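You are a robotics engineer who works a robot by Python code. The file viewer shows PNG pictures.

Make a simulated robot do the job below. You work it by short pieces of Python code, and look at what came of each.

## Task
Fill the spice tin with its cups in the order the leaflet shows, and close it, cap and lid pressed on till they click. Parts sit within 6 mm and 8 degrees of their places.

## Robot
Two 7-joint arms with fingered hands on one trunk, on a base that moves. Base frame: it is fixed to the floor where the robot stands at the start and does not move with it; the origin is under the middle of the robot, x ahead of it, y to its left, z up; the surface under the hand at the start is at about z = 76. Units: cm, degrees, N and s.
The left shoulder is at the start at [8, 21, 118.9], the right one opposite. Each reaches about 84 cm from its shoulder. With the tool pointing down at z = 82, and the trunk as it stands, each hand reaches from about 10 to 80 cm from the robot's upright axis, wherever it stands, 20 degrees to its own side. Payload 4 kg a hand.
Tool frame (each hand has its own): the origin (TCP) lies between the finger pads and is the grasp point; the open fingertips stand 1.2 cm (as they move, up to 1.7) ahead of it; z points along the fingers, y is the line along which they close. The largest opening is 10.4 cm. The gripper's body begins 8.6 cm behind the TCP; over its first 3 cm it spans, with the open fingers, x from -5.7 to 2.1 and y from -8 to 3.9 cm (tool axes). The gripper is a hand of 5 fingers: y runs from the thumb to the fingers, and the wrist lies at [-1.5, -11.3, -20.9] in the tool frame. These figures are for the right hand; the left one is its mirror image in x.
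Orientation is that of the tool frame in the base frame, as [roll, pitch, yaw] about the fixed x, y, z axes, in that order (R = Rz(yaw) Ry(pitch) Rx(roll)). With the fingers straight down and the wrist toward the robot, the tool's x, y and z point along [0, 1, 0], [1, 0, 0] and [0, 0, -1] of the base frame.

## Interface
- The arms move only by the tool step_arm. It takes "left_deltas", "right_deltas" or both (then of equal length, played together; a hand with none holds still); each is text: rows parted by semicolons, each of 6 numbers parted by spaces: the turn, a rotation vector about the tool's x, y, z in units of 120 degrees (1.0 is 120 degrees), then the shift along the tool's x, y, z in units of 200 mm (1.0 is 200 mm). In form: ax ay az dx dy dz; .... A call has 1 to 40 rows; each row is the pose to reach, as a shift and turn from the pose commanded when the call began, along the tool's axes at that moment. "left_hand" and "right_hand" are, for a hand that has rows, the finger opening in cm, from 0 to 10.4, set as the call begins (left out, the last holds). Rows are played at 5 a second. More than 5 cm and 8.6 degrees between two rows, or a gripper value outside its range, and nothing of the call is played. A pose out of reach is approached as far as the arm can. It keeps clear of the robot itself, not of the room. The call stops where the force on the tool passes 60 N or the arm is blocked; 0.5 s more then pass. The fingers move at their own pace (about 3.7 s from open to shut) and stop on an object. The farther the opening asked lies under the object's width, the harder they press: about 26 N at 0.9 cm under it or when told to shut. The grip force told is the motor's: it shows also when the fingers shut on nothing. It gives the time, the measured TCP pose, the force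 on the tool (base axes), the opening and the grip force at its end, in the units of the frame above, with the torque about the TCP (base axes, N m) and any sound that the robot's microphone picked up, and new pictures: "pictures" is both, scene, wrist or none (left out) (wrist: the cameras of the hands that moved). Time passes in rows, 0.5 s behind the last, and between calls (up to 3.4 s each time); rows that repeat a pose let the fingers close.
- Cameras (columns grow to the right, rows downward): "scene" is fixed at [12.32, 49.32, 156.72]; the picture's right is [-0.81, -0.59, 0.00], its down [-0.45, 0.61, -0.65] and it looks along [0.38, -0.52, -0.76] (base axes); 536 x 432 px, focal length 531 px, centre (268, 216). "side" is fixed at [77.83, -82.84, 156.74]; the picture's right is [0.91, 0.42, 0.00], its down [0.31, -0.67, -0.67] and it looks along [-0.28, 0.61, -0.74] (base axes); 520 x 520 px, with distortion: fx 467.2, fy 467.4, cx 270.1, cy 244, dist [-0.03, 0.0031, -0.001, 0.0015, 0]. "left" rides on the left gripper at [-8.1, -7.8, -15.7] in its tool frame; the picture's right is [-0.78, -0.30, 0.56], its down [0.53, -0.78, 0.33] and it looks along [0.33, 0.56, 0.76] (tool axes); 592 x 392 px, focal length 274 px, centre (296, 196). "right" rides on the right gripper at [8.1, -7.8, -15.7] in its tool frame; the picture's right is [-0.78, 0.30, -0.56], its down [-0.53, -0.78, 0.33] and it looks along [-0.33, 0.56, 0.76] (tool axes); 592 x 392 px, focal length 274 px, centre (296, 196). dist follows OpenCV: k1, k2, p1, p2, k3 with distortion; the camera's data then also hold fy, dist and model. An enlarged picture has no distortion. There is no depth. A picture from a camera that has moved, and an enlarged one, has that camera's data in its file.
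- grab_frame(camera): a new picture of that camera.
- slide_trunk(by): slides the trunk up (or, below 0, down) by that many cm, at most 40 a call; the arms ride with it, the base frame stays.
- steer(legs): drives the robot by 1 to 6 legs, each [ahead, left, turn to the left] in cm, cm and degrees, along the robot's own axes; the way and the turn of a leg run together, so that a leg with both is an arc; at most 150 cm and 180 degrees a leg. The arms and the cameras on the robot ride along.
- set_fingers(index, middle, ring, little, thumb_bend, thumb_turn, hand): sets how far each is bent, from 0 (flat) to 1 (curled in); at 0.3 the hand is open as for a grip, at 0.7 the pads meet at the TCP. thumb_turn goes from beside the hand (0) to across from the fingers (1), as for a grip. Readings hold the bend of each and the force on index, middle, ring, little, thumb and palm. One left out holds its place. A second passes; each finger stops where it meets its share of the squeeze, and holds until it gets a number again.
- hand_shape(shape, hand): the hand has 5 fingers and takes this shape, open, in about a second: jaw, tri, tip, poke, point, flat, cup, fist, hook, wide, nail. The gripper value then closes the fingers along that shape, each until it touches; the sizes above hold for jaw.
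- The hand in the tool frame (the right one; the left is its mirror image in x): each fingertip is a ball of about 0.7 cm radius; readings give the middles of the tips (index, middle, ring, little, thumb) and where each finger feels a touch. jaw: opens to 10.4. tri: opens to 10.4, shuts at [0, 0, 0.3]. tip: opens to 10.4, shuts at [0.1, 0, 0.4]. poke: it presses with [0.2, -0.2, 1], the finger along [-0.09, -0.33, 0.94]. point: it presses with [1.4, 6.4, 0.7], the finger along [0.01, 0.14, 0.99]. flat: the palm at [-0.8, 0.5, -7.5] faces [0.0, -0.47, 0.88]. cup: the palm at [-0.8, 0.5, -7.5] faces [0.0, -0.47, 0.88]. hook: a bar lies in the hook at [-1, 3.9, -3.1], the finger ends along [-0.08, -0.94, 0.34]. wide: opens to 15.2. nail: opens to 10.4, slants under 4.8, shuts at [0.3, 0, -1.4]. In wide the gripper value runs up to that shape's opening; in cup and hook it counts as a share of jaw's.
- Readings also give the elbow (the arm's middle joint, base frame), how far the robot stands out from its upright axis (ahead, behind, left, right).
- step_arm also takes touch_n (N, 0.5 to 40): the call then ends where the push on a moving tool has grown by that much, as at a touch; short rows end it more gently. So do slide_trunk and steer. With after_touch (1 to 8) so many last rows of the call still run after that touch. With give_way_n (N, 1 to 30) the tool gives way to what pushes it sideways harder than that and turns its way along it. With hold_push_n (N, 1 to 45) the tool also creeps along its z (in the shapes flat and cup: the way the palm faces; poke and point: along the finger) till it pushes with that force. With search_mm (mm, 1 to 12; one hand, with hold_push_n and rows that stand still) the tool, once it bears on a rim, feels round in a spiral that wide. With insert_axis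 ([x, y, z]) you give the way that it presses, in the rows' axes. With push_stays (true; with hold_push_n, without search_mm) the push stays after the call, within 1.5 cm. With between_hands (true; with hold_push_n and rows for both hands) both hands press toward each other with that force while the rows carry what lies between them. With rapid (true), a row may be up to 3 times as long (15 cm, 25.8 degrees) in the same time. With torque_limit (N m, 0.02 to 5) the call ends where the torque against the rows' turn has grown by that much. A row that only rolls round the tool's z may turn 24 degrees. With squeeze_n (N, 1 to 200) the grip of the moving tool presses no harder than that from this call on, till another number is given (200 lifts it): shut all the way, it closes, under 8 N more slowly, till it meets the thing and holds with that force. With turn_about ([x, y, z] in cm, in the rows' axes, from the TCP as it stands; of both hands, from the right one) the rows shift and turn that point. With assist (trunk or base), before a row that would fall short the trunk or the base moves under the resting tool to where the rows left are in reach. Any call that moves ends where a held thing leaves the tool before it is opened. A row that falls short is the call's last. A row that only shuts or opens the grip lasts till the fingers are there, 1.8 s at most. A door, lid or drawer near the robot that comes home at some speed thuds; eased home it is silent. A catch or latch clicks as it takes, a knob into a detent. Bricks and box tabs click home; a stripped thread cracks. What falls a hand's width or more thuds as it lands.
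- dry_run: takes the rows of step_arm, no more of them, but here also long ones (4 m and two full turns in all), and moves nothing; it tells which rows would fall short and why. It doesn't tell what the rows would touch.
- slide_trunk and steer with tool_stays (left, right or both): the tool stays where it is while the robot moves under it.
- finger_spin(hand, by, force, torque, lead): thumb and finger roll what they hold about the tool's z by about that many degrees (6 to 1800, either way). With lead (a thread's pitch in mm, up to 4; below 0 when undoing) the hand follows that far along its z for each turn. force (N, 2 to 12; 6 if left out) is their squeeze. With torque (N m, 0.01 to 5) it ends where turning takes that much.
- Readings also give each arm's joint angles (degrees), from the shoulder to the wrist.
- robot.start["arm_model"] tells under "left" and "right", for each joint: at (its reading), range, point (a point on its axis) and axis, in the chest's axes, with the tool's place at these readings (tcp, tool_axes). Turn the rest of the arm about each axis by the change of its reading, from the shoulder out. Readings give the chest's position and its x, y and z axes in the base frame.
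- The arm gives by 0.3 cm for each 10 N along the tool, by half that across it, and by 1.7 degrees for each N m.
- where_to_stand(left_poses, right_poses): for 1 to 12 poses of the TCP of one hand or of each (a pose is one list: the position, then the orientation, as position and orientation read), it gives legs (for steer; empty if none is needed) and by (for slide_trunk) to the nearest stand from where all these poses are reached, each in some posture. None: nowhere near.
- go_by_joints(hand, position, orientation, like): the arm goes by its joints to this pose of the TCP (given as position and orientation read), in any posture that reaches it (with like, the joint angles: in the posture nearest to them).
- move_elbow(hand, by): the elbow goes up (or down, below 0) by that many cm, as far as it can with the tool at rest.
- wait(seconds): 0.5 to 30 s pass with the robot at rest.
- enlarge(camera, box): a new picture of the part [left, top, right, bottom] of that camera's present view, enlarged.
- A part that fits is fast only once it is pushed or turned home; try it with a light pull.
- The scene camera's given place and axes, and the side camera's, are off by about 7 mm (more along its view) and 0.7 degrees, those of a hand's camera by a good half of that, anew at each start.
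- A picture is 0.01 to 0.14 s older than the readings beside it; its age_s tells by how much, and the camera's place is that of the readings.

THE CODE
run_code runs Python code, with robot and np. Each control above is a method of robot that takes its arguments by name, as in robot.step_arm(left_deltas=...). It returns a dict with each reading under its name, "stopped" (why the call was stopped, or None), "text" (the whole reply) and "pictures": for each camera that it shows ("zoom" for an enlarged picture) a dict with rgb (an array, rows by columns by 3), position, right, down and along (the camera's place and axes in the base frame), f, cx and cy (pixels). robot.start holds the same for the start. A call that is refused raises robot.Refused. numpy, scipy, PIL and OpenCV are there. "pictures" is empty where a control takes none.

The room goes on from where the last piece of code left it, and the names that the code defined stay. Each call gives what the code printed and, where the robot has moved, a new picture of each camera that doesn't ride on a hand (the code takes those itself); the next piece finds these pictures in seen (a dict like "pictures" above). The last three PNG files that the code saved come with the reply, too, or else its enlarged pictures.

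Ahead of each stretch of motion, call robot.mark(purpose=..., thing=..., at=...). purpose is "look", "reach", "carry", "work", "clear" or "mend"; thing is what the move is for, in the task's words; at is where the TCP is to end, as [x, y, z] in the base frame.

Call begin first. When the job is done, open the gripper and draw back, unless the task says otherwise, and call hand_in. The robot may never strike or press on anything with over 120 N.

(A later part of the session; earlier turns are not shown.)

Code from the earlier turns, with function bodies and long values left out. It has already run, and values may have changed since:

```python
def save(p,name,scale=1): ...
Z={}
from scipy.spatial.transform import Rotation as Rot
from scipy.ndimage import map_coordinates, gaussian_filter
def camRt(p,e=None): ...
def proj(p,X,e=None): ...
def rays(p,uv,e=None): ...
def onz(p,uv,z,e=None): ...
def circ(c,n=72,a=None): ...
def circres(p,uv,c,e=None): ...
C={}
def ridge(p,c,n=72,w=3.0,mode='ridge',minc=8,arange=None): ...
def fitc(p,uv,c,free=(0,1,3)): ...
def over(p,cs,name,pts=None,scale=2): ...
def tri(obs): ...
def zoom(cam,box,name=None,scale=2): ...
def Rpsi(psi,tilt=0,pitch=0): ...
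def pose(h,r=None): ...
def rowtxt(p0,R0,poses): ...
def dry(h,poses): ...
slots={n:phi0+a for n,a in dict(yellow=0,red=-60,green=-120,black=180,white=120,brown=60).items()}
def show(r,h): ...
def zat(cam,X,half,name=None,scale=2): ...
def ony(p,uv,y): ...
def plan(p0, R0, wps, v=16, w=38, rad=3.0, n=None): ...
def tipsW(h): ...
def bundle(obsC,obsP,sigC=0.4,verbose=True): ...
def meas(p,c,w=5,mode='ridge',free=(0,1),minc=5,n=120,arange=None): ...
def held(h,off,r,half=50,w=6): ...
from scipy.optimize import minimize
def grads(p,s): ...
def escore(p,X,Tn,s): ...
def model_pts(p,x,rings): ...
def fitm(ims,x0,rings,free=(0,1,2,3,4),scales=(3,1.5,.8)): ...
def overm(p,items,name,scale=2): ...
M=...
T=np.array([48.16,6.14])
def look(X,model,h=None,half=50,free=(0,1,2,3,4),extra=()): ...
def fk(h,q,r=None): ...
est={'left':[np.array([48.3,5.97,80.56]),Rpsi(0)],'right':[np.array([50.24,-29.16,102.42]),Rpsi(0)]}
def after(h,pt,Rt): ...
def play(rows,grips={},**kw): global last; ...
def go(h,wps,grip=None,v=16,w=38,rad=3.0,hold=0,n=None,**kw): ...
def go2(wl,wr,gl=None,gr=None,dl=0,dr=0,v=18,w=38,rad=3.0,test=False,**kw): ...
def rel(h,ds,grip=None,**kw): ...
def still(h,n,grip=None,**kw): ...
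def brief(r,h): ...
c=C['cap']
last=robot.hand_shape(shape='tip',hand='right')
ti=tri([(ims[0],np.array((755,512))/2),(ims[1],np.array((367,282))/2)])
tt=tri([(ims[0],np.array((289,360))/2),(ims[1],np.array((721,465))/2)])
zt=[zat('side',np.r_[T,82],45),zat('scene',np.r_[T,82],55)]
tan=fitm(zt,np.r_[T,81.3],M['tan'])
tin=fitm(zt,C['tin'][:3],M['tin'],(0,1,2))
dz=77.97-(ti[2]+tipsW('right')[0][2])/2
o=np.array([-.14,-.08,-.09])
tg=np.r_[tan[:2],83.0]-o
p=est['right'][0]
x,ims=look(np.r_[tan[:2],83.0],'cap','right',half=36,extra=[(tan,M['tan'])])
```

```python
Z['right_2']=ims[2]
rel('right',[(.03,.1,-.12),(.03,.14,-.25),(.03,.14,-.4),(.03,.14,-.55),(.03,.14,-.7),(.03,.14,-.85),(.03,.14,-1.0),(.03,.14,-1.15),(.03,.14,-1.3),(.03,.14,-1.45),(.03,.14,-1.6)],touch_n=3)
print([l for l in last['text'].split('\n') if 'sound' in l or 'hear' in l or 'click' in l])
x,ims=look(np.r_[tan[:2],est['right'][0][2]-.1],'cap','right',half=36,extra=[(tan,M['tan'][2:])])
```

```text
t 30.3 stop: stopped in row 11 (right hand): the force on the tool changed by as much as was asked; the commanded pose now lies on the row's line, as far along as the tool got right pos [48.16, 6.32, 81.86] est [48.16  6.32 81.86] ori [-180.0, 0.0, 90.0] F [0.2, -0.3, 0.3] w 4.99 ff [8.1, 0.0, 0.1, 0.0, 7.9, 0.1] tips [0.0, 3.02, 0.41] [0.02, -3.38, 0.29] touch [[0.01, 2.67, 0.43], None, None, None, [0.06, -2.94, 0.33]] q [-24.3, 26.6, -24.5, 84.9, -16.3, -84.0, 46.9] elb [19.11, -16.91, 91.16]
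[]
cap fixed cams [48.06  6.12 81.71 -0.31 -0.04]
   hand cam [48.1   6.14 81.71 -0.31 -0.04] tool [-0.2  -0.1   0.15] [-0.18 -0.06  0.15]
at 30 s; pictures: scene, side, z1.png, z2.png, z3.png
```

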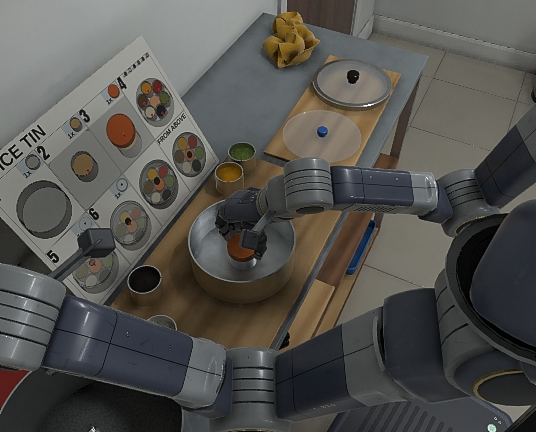

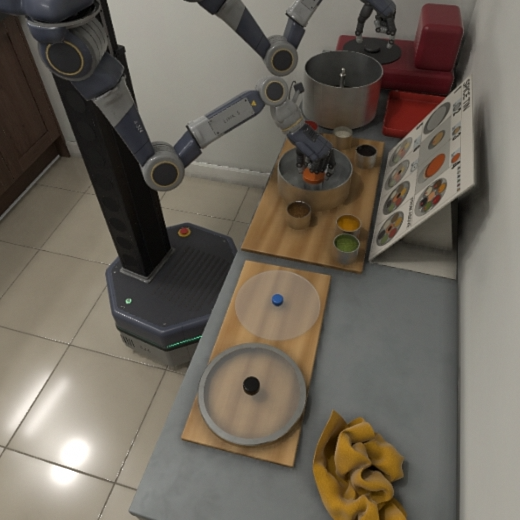

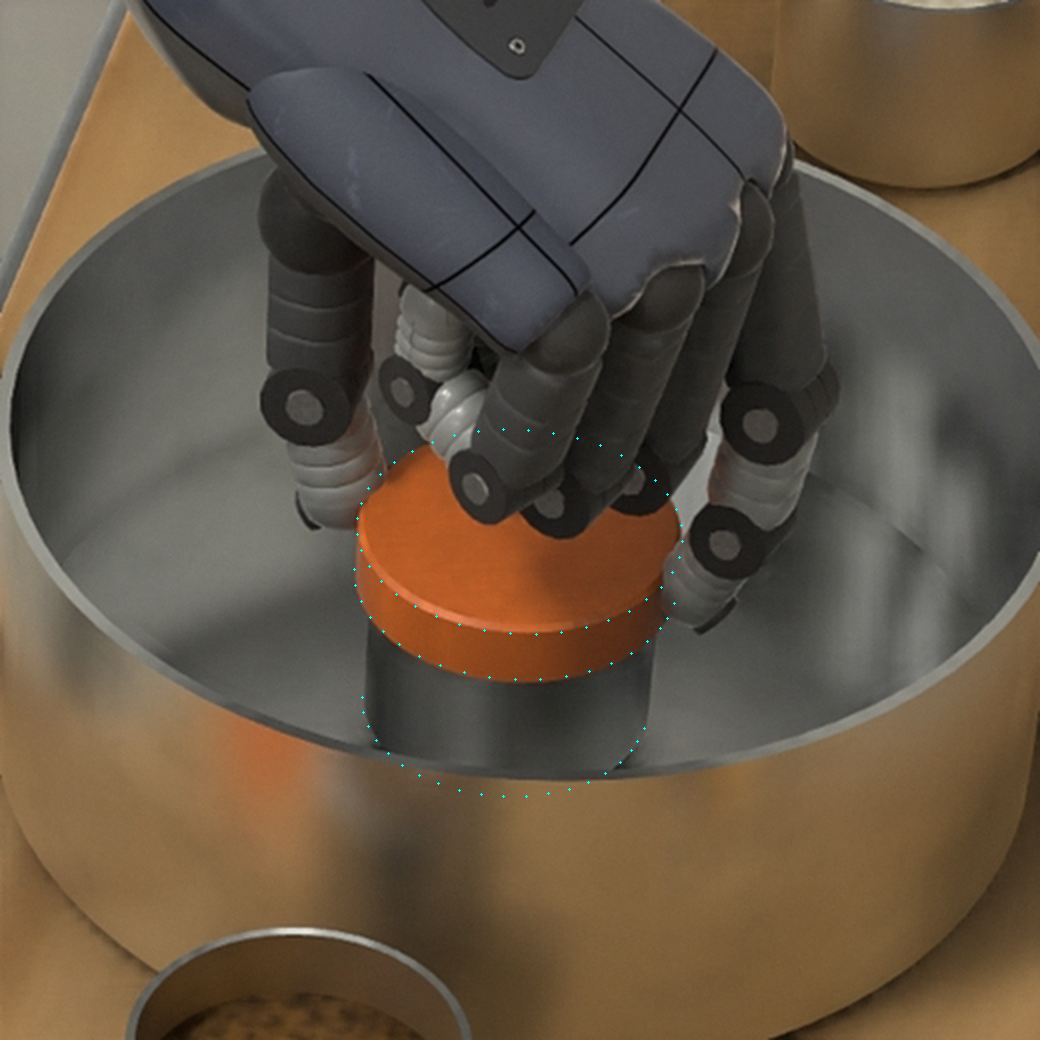

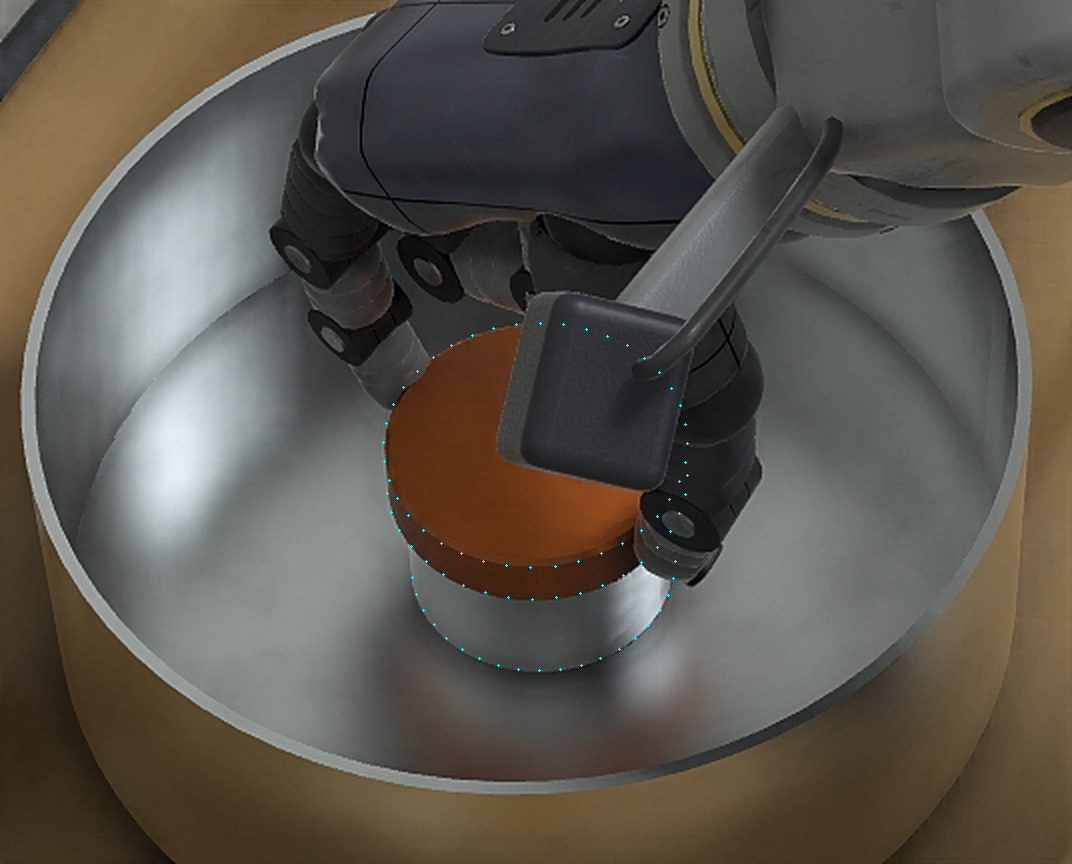

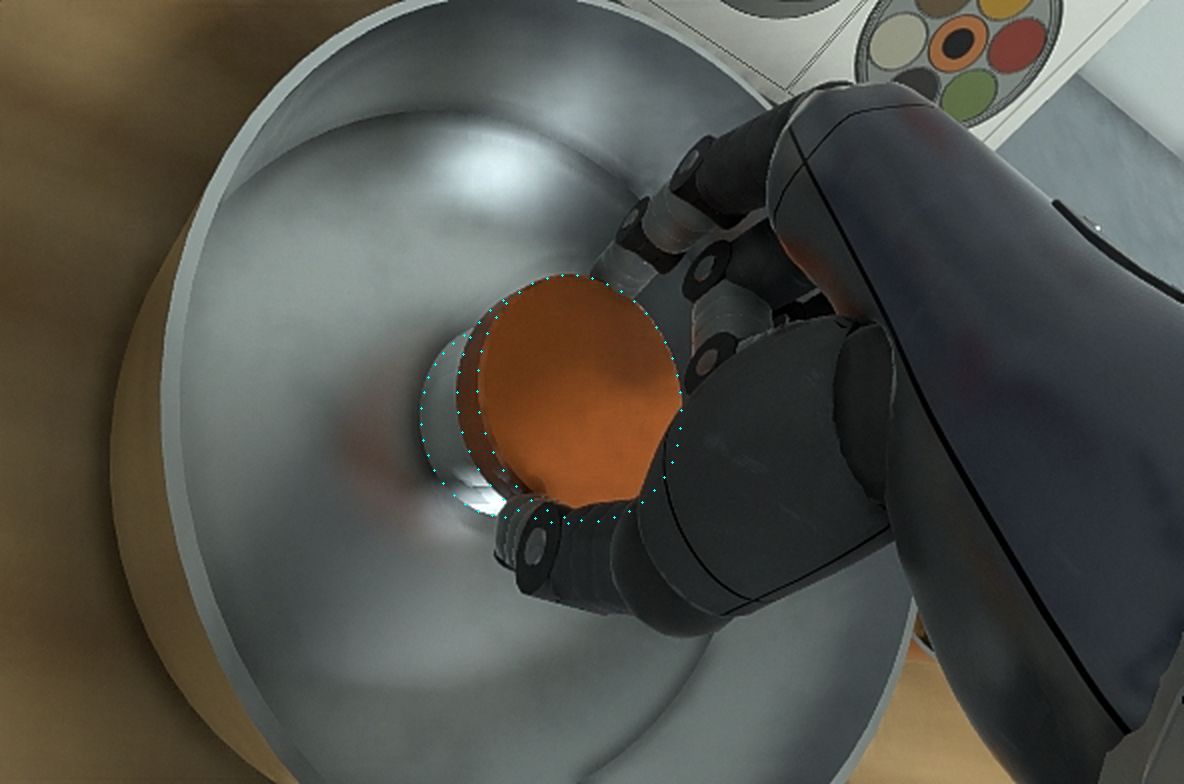

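```python
robot.mark(purpose='work',thing='orange cap',at=[48.07,6.1,82.6])
rel('right',[(0,0,0),(0,0,0),(0,0,.1),(0,-.05,.8),(-.05,-.15,1.6),(-.08,-.22,1.9)],grip=6.1)
still('right',4,grip=0)
rel('right',[(0,0,-.15*i) for i in range(2,18)],touch_n=25)
print(last['text'])
x,ims=look(np.r_[tan[:2],81.6],'cap',half=36,extra=[(tan,M['tan'][2:])])
```

```text
t 32.5 stop: None right pos [48.11, 6.1, 83.75] est [48.09  6.1  83.76] ori [-180.0, 0.0, 90.0] F [0.3, -0.1, 0.5] w 6.39 ff [0.1, 0.1, 0.0, 0.0, 0.0, 0.1] tips [0.02, 3.67, 0.43] [-0.01, -3.86, 0.3] touch None q [-24.3, 27.9, -24.1, 87.1, -15.7, -87.1, 45.6] elb [19.82, -16.7, 91.33]
t 35.6 stop: None right pos [48.13, 6.12, 83.73] est [48.11  6.11 83.75] ori [-180.0, 0.0, 90.0] F [-0.01, 0.12, -0.1] w 0.01 ff [0.1, 0.0, 0.0, 0.1, 0.0, 0.0] tips [0.19, 0.42, 0.37] [-0.02, -0.67, 0.28] touch None q [-24.3, 27.9, -24.1, 87.0, -15.7, -87.1, 45.6] elb [19.82, -16.7, 91.33]
t 39.2 stop: stopped in row 15 (right hand): the force on the tool changed by as much as was asked; the commanded pose now lies on the row's line, as far along as the tool got right pos [48.16, 6.14, 82.88] est [48.16  6.14 82.88] ori [-179.9, -0.2, 90.2] F [0.0, -0.7, 1.3] w 0.01 ff [0.0, 0.0, 0.1, 0.0, 0.1, 0.0] tips [0.13, 0.27, 0.4] [-0.14, -0.84, 0.34] touch None q [-24.2, 27.2, -24.0, 86.3, -15.8, -85.5, 45.8] elb [19.24, -16.88, 91.45]
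  * heard snap
clock: 39.2
left_position: [50.09, 42.91, 100.78]
left_orientation: [179.9, 0.4, 90.0]
left_ft_force: [-0.6, 0.5, 0.5]
left_wrist_torque: [0.01, -0.02, 0.02]
left_grip_width: 7.03
left_grip_force: 0.0
left_shape: tip
left_bend: [0.43, 0.93, 0.95, 0.96, 0.42, 1.0]
left_finger forces: [0.2, 0.1, 0.1, 0.1, 0.0, 0.0]
left_fingertips: [[-0.02, 4.24, 0.38], [0.93, -0.42, -4.73], [2.52, -0.79, -5.58], [3.56, -0.8, -6.2], [-0.06, -4.32, 0.34]]
left_joint angles: [30.0, 48.8, 10.5, 92.7, 15.8, -110.4, -29.4]
left_elbow: [26.52, 31.34, 97.82]
right_position: [48.16, 6.14, 82.88]
right_orientation: [-179.9, -0.2, 90.2]
right_ft_force: [0.0, -0.7, 1.3]
right_wrist_torque: [0.01, -0.03, -0.03]
right_grip_width: 0.01
right_grip_force: 7.9
right_shape: tip
right_bend: [0.69, 0.96, 0.98, 0.99, 0.7, 1.0]
right_finger forces: [0.0, 0.0, 0.1, 0.0, 0.1, 0.0]
right_fingertips: [[0.13, 0.27, 0.4], [-0.96, -0.43, -5.15], [-2.57, -0.73, -6.01], [-3.59, -0.81, -6.64], [-0.14, -0.84, 0.34]]
right_joint angles: [-24.2, 27.2, -24.0, 86.3, -15.8, -85.5, 45.8]
right_elbow: [19.24, -16.88, 91.45]
right joints allow a turn about the tool's z of: [120.0, -170.0]
trunk travel left (down, up): [-56.4, 27.6]
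robot x, y, heading: [0.24, -0.07, -0.0]
stands out: [55.8, 27.0, 49.4, 29.4]
chest position: [0.32, 0.06, 118.94]
chest axes: [[1.0, 0.0, -0.0022], [0.0, 1.0, -0.0011], [0.0022, 0.0011, 1.0]]
heard: snap
stopped in row 15 (right hand): the force on the tool changed by as much as was asked; the commanded pose now lies on the row's line, as far along as the tool got
cap fixed cams [48.09  6.08 81.59 -0.27  0.34]
at 39 s; pictures: scene, side, z1.png, z2.png
```

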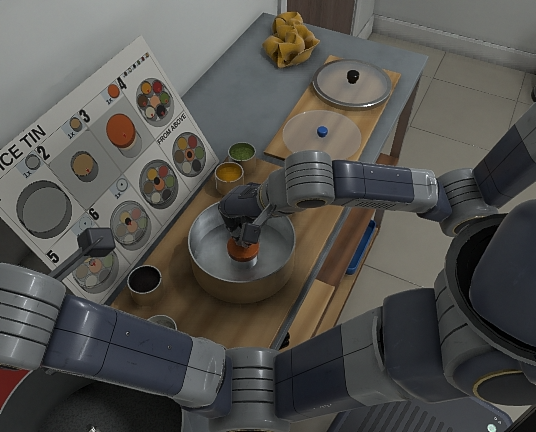

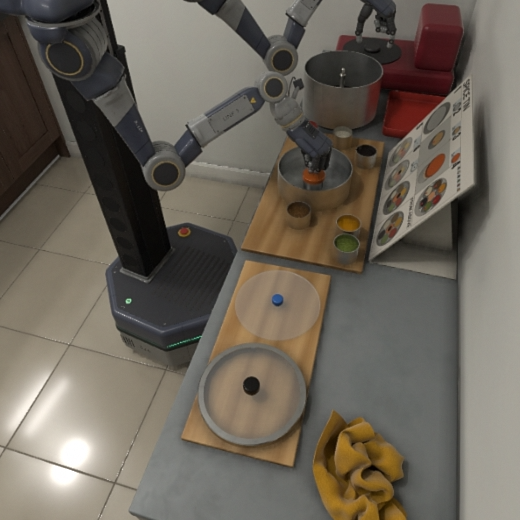

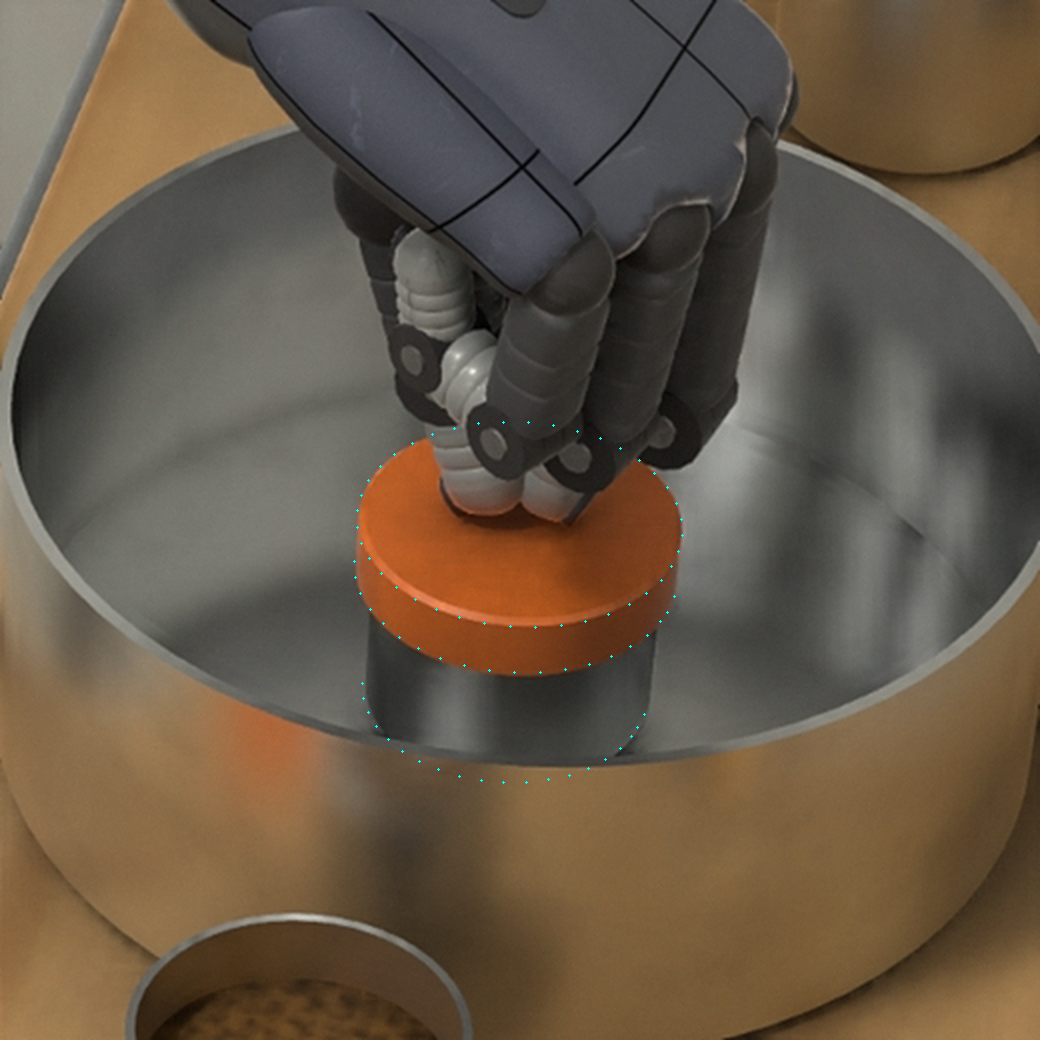

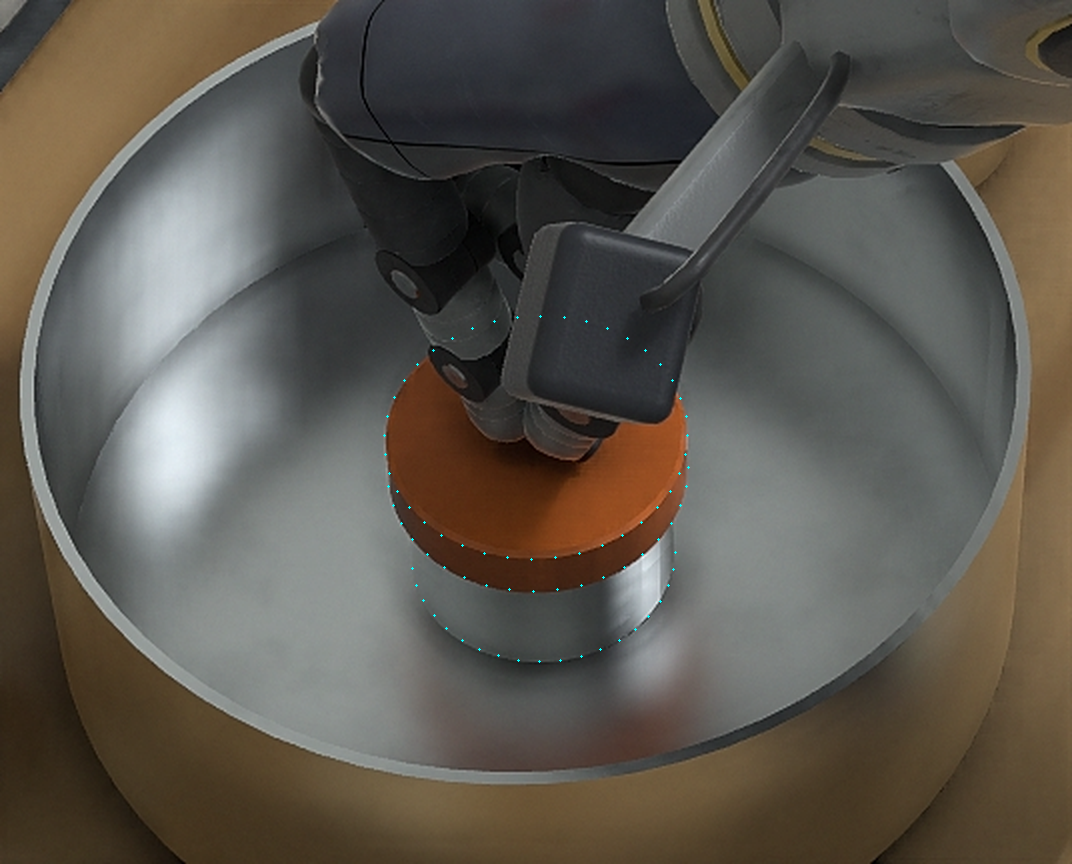

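```python
cap=x.copy();T=np.array([48.15,6.14]);RR=5.98
placed={}
def slotxy(n):
    a=np.radians(slots[n]);return T+RR*np.array([np.cos(a),np.sin(a)])
def sgn(h): return 1 if h=='right' else -1
def grasp_tcp(h,n,psi,dl):
    R=Rpsi(psi);return C[n][:3]+R@np.array([sgn(h)*dl,.15,.4])
def precheck(h,n,half=40):
    ims=[zat('side',C[n][:3]+[0,0,1],half),zat('scene',C[n][:3]+[0,0,1],half+10),zat(h,C[n][:3],110)]
    xh=fitm(ims[2:],C[n][:3],M['cup'],(0,1,2));p,R=pose(h)
    pv=p+(C[n][:3]-xh[:3]);print('hand by cam',pv,'read',p,'est',est[h][0])
    for i,im in enumerate(ims): overm(im,[(xh if i==2 else C[n][:3],M['cup'])],'z%d.png'%(i+1))
    return pv
g=grasp_tcp('right','brown',-20,.45);p=est['right'][0]
robot.mark(purpose='reach',thing='brown cup',at=list(g))
go('right',[([p[0],p[1],88],Rpsi(-3)),([g[0],g[1]-.3,88],Rpsi(-17)),(g+[0,0,2.2],Rpsi(-20))],grip=6.9,v=10)
pv=precheck('right','brown')
```

```text
t 42.8 stop: None right pos [49.73, -7.26, 83.11] est [49.75 -7.09 83.12] ori [179.9, -0.1, 70.1] F [-0.3, 0.0, 0.1] w 6.61 ff [0.0, 0.0, 0.0, 0.1, 0.0, 0.0] tips [0.05, 4.13, 0.29] [-0.03, -4.28, 0.31] touch None q [-14.1, 19.5, -17.6, 95.4, -22.5, -89.4, 47.1] elb [16.08, -19.5, 89.97]
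hand by cam [49.55 -6.83 83.97] read [49.73 -7.26 83.11] est [49.75 -7.09 83.12]
at 43 s; pictures: scene, side, z1.png, z2.png, z3.png
```

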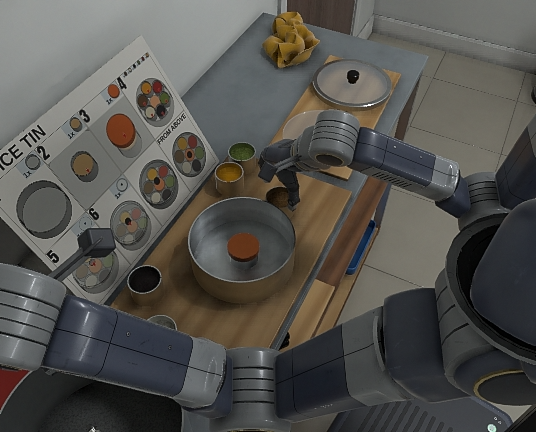

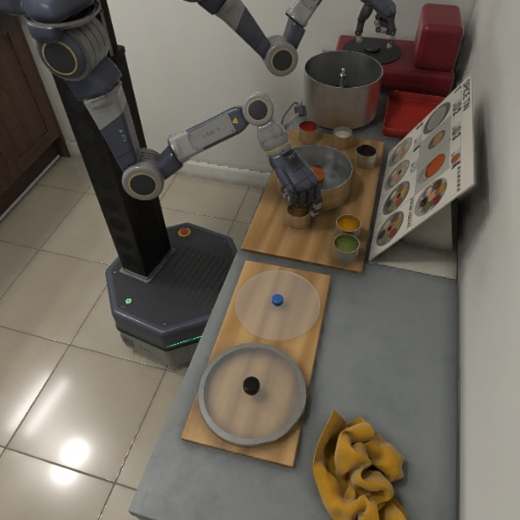

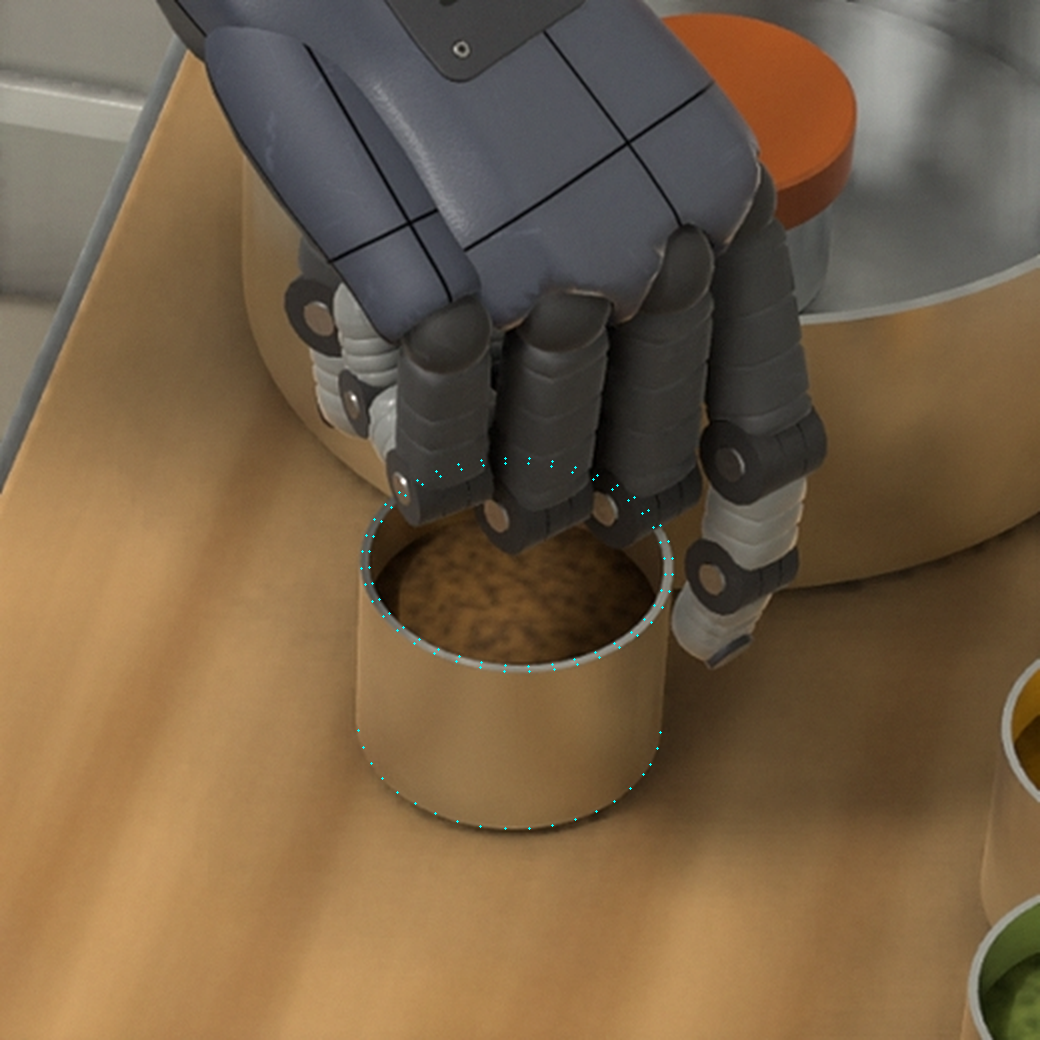

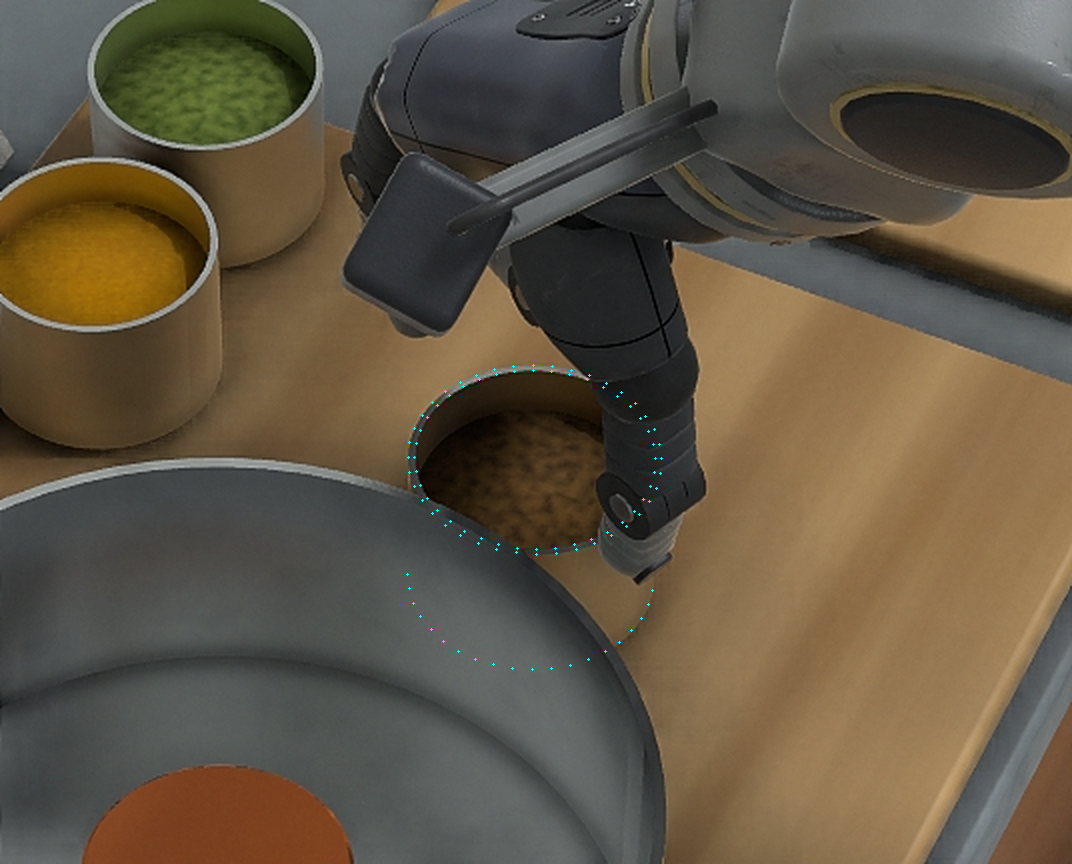

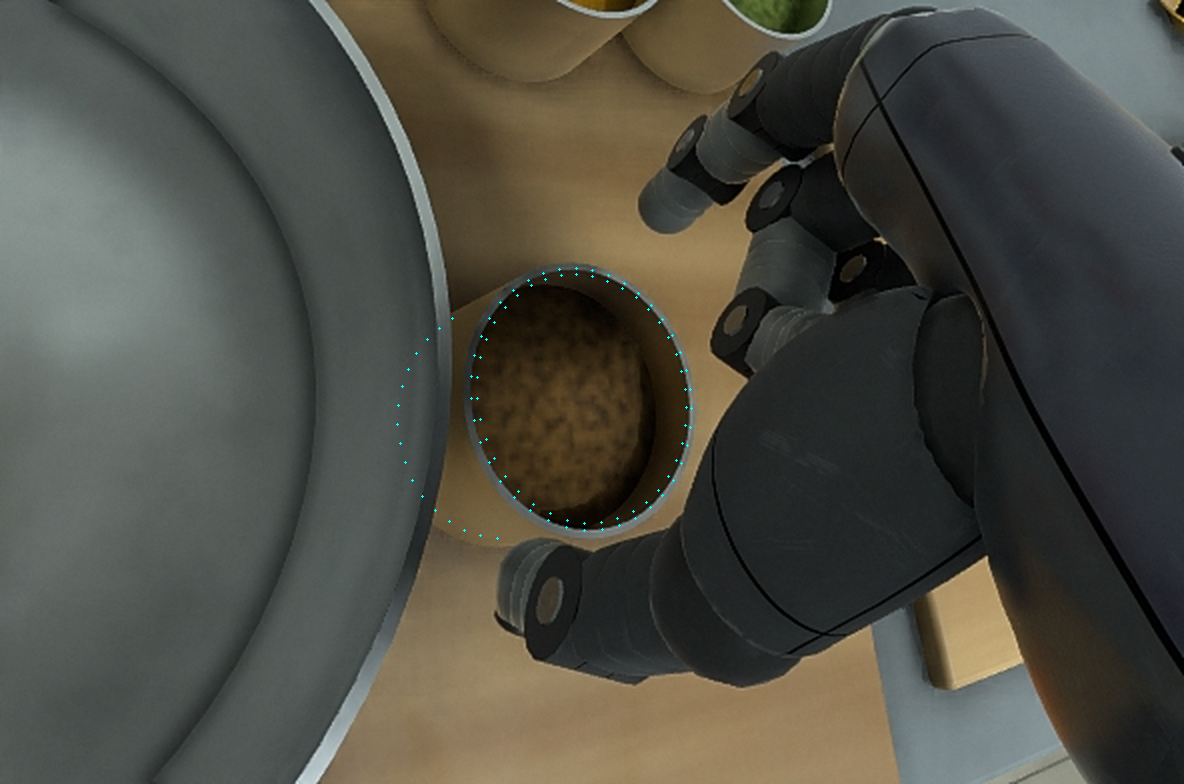

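```python
def precheck(h,n,half=40,pics=True):
    im=zat(h,C[n][:3],110)
    xh=fitm([im],C[n][:3],M['cup'],(0,1));p,R=pose(h)
    pv=p+(C[n][:3]-xh[:3]);print('hand by cam',pv,'read',p,'est',est[h][0])
    if pics:
        ims=[zat('side',C[n][:3]+[0,0,1],half),zat('scene',C[n][:3]+[0,0,1],half+10),im]
        for i,im in enumerate(ims): overm(im,[(xh if i==2 else C[n][:3],M['cup'])],'z%d.png'%(i+1))
    return pv
def pick(h,n,g,pv,sq=7):
    assert np.linalg.norm(pv-est[h][0])<.5
    est[h][0][:2]=.7*pv[:2]+.3*est[h][0][:2]
    d=g-est[h][0]
    rel(h,[d*[.4,.4,.12],d*[.8,.8,.4],d*[1,1,.72],d*[1,1,.93],d],touch_n=4)
    assert not last['stopped']
    still(h,2,grip=0,squeeze_n=sq)
    x,ims=look(C[n][:3],'cup',h,half=40)
    return x,ims
pv=precheck('right','brown',pics=False)
x,ims=pick('right','brown',g,pv)
```

```text
hand by cam [49.76 -7.37 83.11] read [49.73 -7.26 83.11] est [49.75 -7.09 83.12]
t 44.2 stop: None right pos [49.71, -6.81, 80.7] est [49.74 -6.91 80.83] ori [179.9, 0.0, 70.1] F [-1.4, -0.2, 0.8] w 6.61 ff [0.1, 0.0, 0.0, 0.0, 0.1, 0.1] tips [0.05, 4.13, 0.29] [-0.03, -4.28, 0.31] touch None q [-14.3, 18.0, -17.8, 92.8, -23.2, -85.9, 49.2] elb [15.48, -19.67, 89.71]
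t 45.7 stop: None right pos [49.69, -6.8, 80.71] est [49.72 -6.87 80.78] ori [-180.0, 0.0, 70.1] F [-0.04, -0.14, 0.14] w 5.01 ff [6.8, 0.0, 0.0, 0.0, 6.7, 0.0] tips [-0.06, 2.97, 0.39] [-0.04, -3.54, 0.31] touch [[-0.09, 2.62, 0.31], None, None, None, [-0.13, -2.9, 0.31]] q [-14.3, 18.0, -17.8, 92.8, -23.1, -85.9, 49.1] elb [15.48, -19.67, 89.71]
cup fixed cams [49.24 -7.55 81.56 -2.27  6.25]
   hand cam [49.37 -7.38 81.56 -2.27  6.25] tool [-0.86 -0.17 -0.85] [-0.66 -0.11 -0.85]
at 46 s; pictures: scene, side, z1.png, z2.png, z3.png
```

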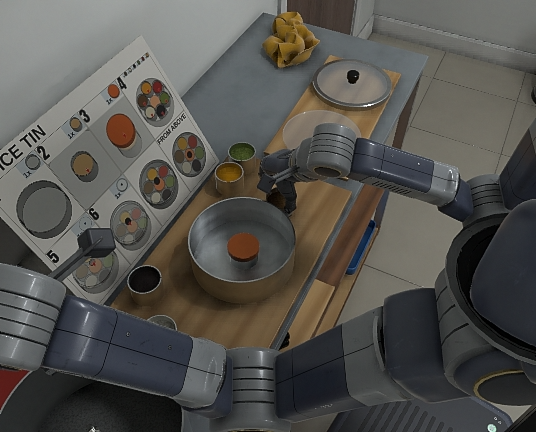

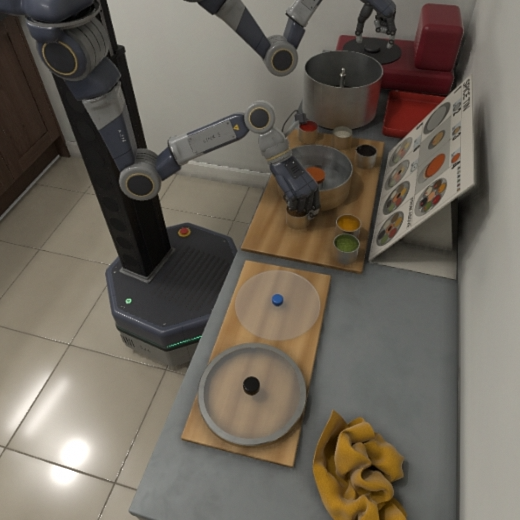

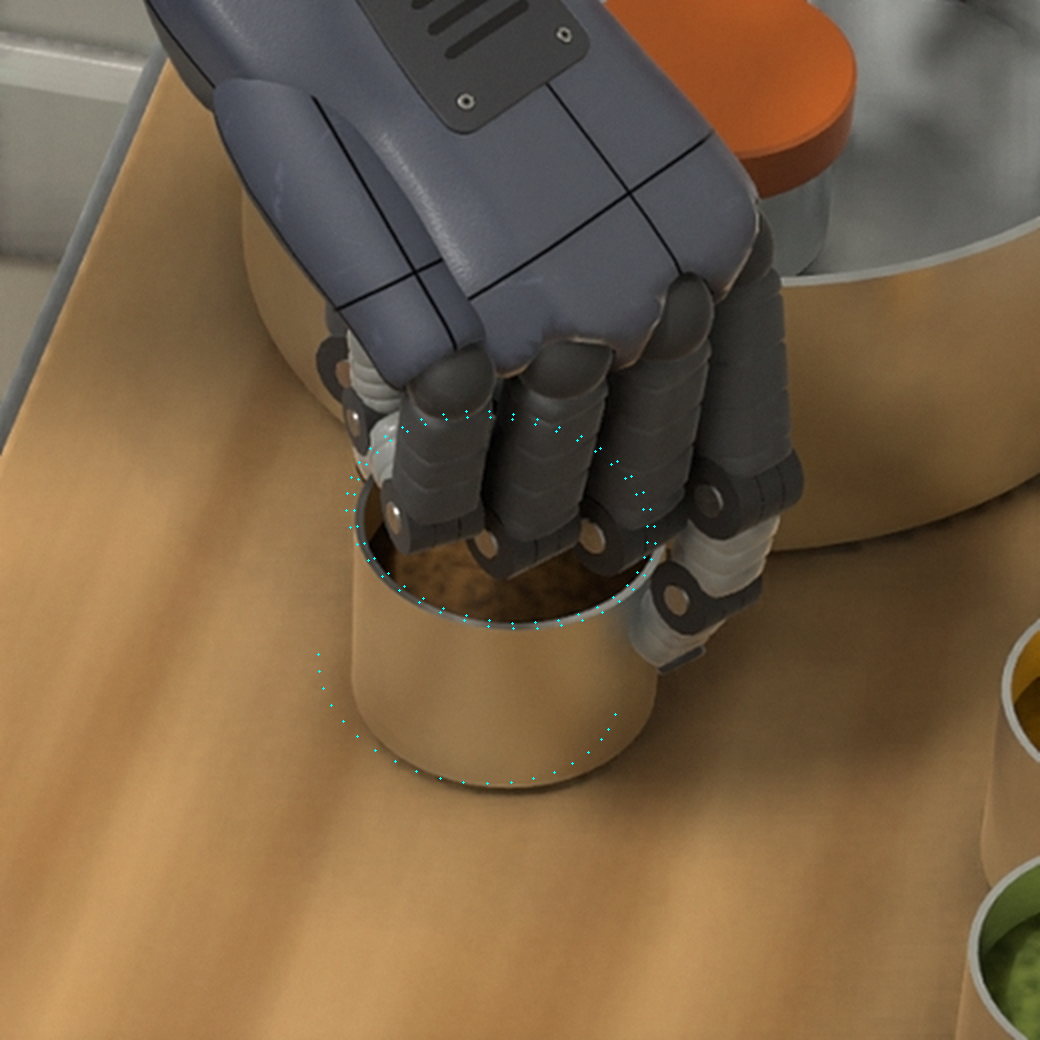

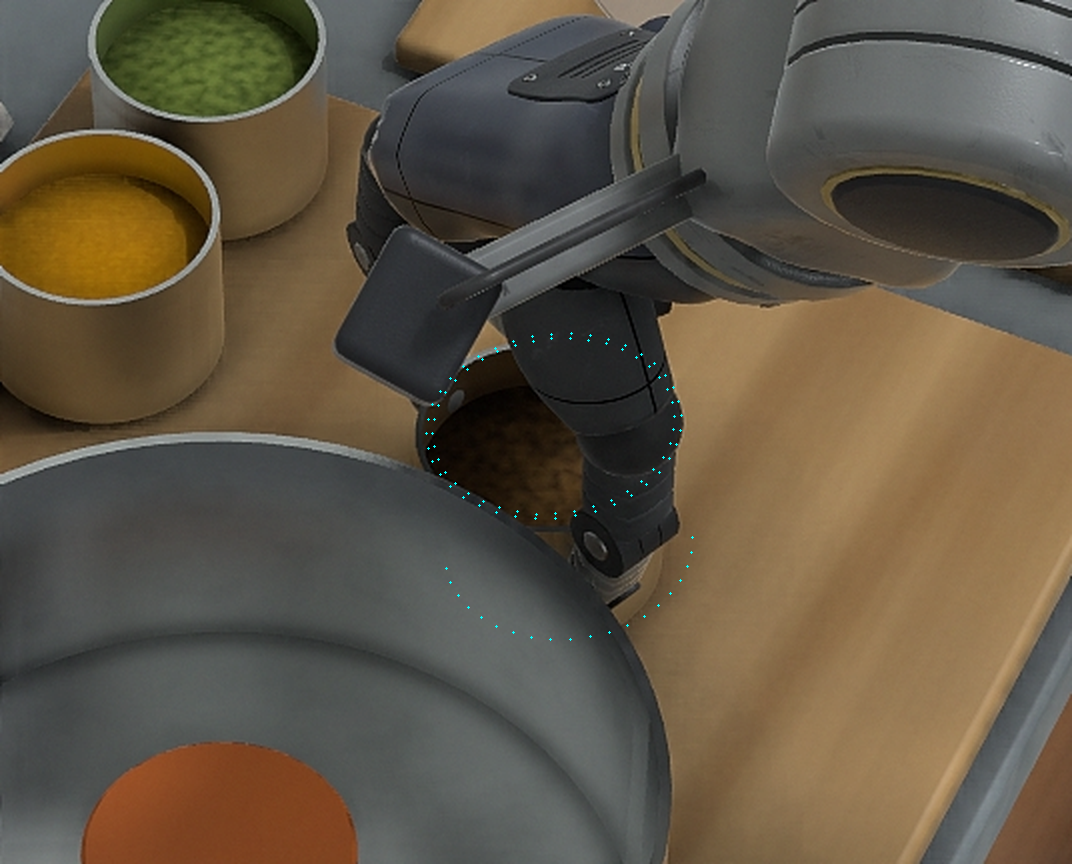

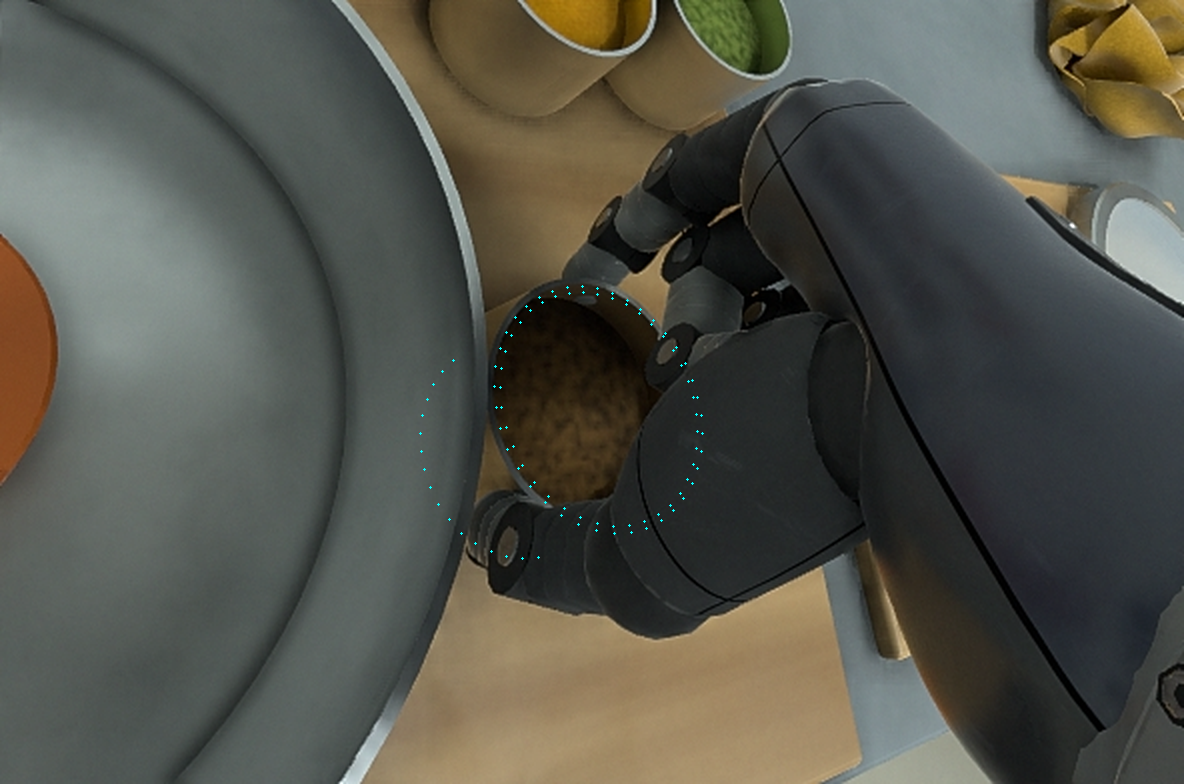

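```python
def escore(p,X,Tn,s):
    q=proj(p,X);t=proj(p,X+Tn*1e-3)-q;t/=np.linalg.norm(t,axis=1)[:,None]
    co=[q[:,1]-.5,q[:,0]-.5];e=0;et=0
    for gx,gy in grads(p,s):
        a=map_coordinates(gx,co,order=1);b=map_coordinates(gy,co,order=1)
        e=e+(a*t[:,1]-b*t[:,0])**2;et=et+(a*t[:,0]+b*t[:,1])**2
    e=np.maximum(np.sqrt(e)-2.5*np.sqrt(et),0);return (e/(e+15)).sum()
def fitm(ims,x0,rings,free=(0,1,2,3,4),span=.45,s=.9,step=.075):
    x=np.r_[x0,0,0][:5].astype(float);xi=x.copy();free=list(free);sc=np.array([1,1,1,15,15.])[free]
    def S(z,s): return sum(escore(p,*model_pts(p,z,rings),s) for p in ims)
    gr=np.arange(-span,span+1e-6,step);best=[]
    for dz in ((-.2,0,.2) if 2 in free else (0,)):
        for dx in gr:
            for dy in gr:
                z=x+[dx,dy,dz,0,0];best.append((S(z,1.2),tuple(z)))
    best.sort(reverse=True);res=[]
    for _,z0 in best[:3]:
        z0=np.array(z0)
        def f(y):
            z=z0.copy();z[free]=y*sc;return -S(z,s)+.3*((z[3]-xi[3])**2+(z[4]-xi[4])**2)
        y0=z0[free]/sc
        r=minimize(f,y0,method='Nelder-Mead',options=dict(initial_simplex=np.vstack([y0,y0+np.eye(len(y0))*.05]),xatol=.004,fatol=.03,maxfev=300))
        z0[free]=r.x*sc;res.append((r.fun,tuple(z0)))
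    return np.array(min(res)[1])
p,R=pose('right')
for im in ims:
    x=fitm([im],C['brown'][:3],M['cup'],(0,1));print(im['cam'],x,R.T@(x[:3]-p))
x=fitm(ims[:2],C['brown'][:3],M['cup']);print(x)
```

```text
side [49.35 -7.33 81.32  0.    0.  ] [-0.61 -0.14 -0.61]
scene [49.35 -7.37 81.32  0.    0.  ] [-0.65 -0.12 -0.61]
right [49.4  -7.42 81.32  0.    0.  ] [-0.69 -0.06 -0.61]
[49.35 -7.35 81.35 -0.09 -0.19]
at 46 s; pictures: none, as the robot has not moved
```

```python
def carry(h,n,xc,psi,zc=90.3,via=(),v=13,zstop=86.0,w=35):
    p,R=est[h];off=R.T@(xc[:3]-p);R2=Rpsi(psi);s=slotxy(n)
    tg=np.r_[s,zstop]-R2@off;zt=zc+off[2]
    robot.mark(purpose='carry',thing=n+' cup',at=[tg[0],tg[1],81.7+off[2]])
    go(h,[([p[0],p[1],zt],R)]+list(via)+[([tg[0],tg[1],zt],R2),(tg,R2)],v=v,rad=2.0,w=w)
    x,ims=look(np.r_[s,zstop],'cup',h,half=42)
    print('slot',s,'off',off)
    return x,ims
x,ims=carry('right','brown',x,-20)
```

```text
t 49.3 stop: None right pos [50.68, 12.36, 85.53] est [50.62 12.28 85.48] ori [180.0, 0.0, 70.1] F [-0.4, -0.9, -1.3] w 5.01 ff [6.7, 0.0, 0.0, 0.0, 6.5, 0.1] tips [-0.06, 2.97, 0.39] [-0.04, -3.54, 0.31] touch [[-0.11, 2.64, 0.4], None, None, None, [-0.1, -2.91, 0.39]] q [-38.5, 45.0, -19.3, 63.5, -21.9, -94.8, 69.5] elb [23.84, -9.37, 96.32]
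cup fixed cams [50.3  11.77 85.99  1.52 -0.95]
   hand cam [50.28 11.73 85.99  1.52 -0.95] tool [-0.68 -0.15 -0.46] [-0.73 -0.16 -0.46]
slot [50.21 11.75] off [-0.58 -0.18 -0.56]
at 49 s; pictures: scene, side, z1.png, z2.png, z3.png
```

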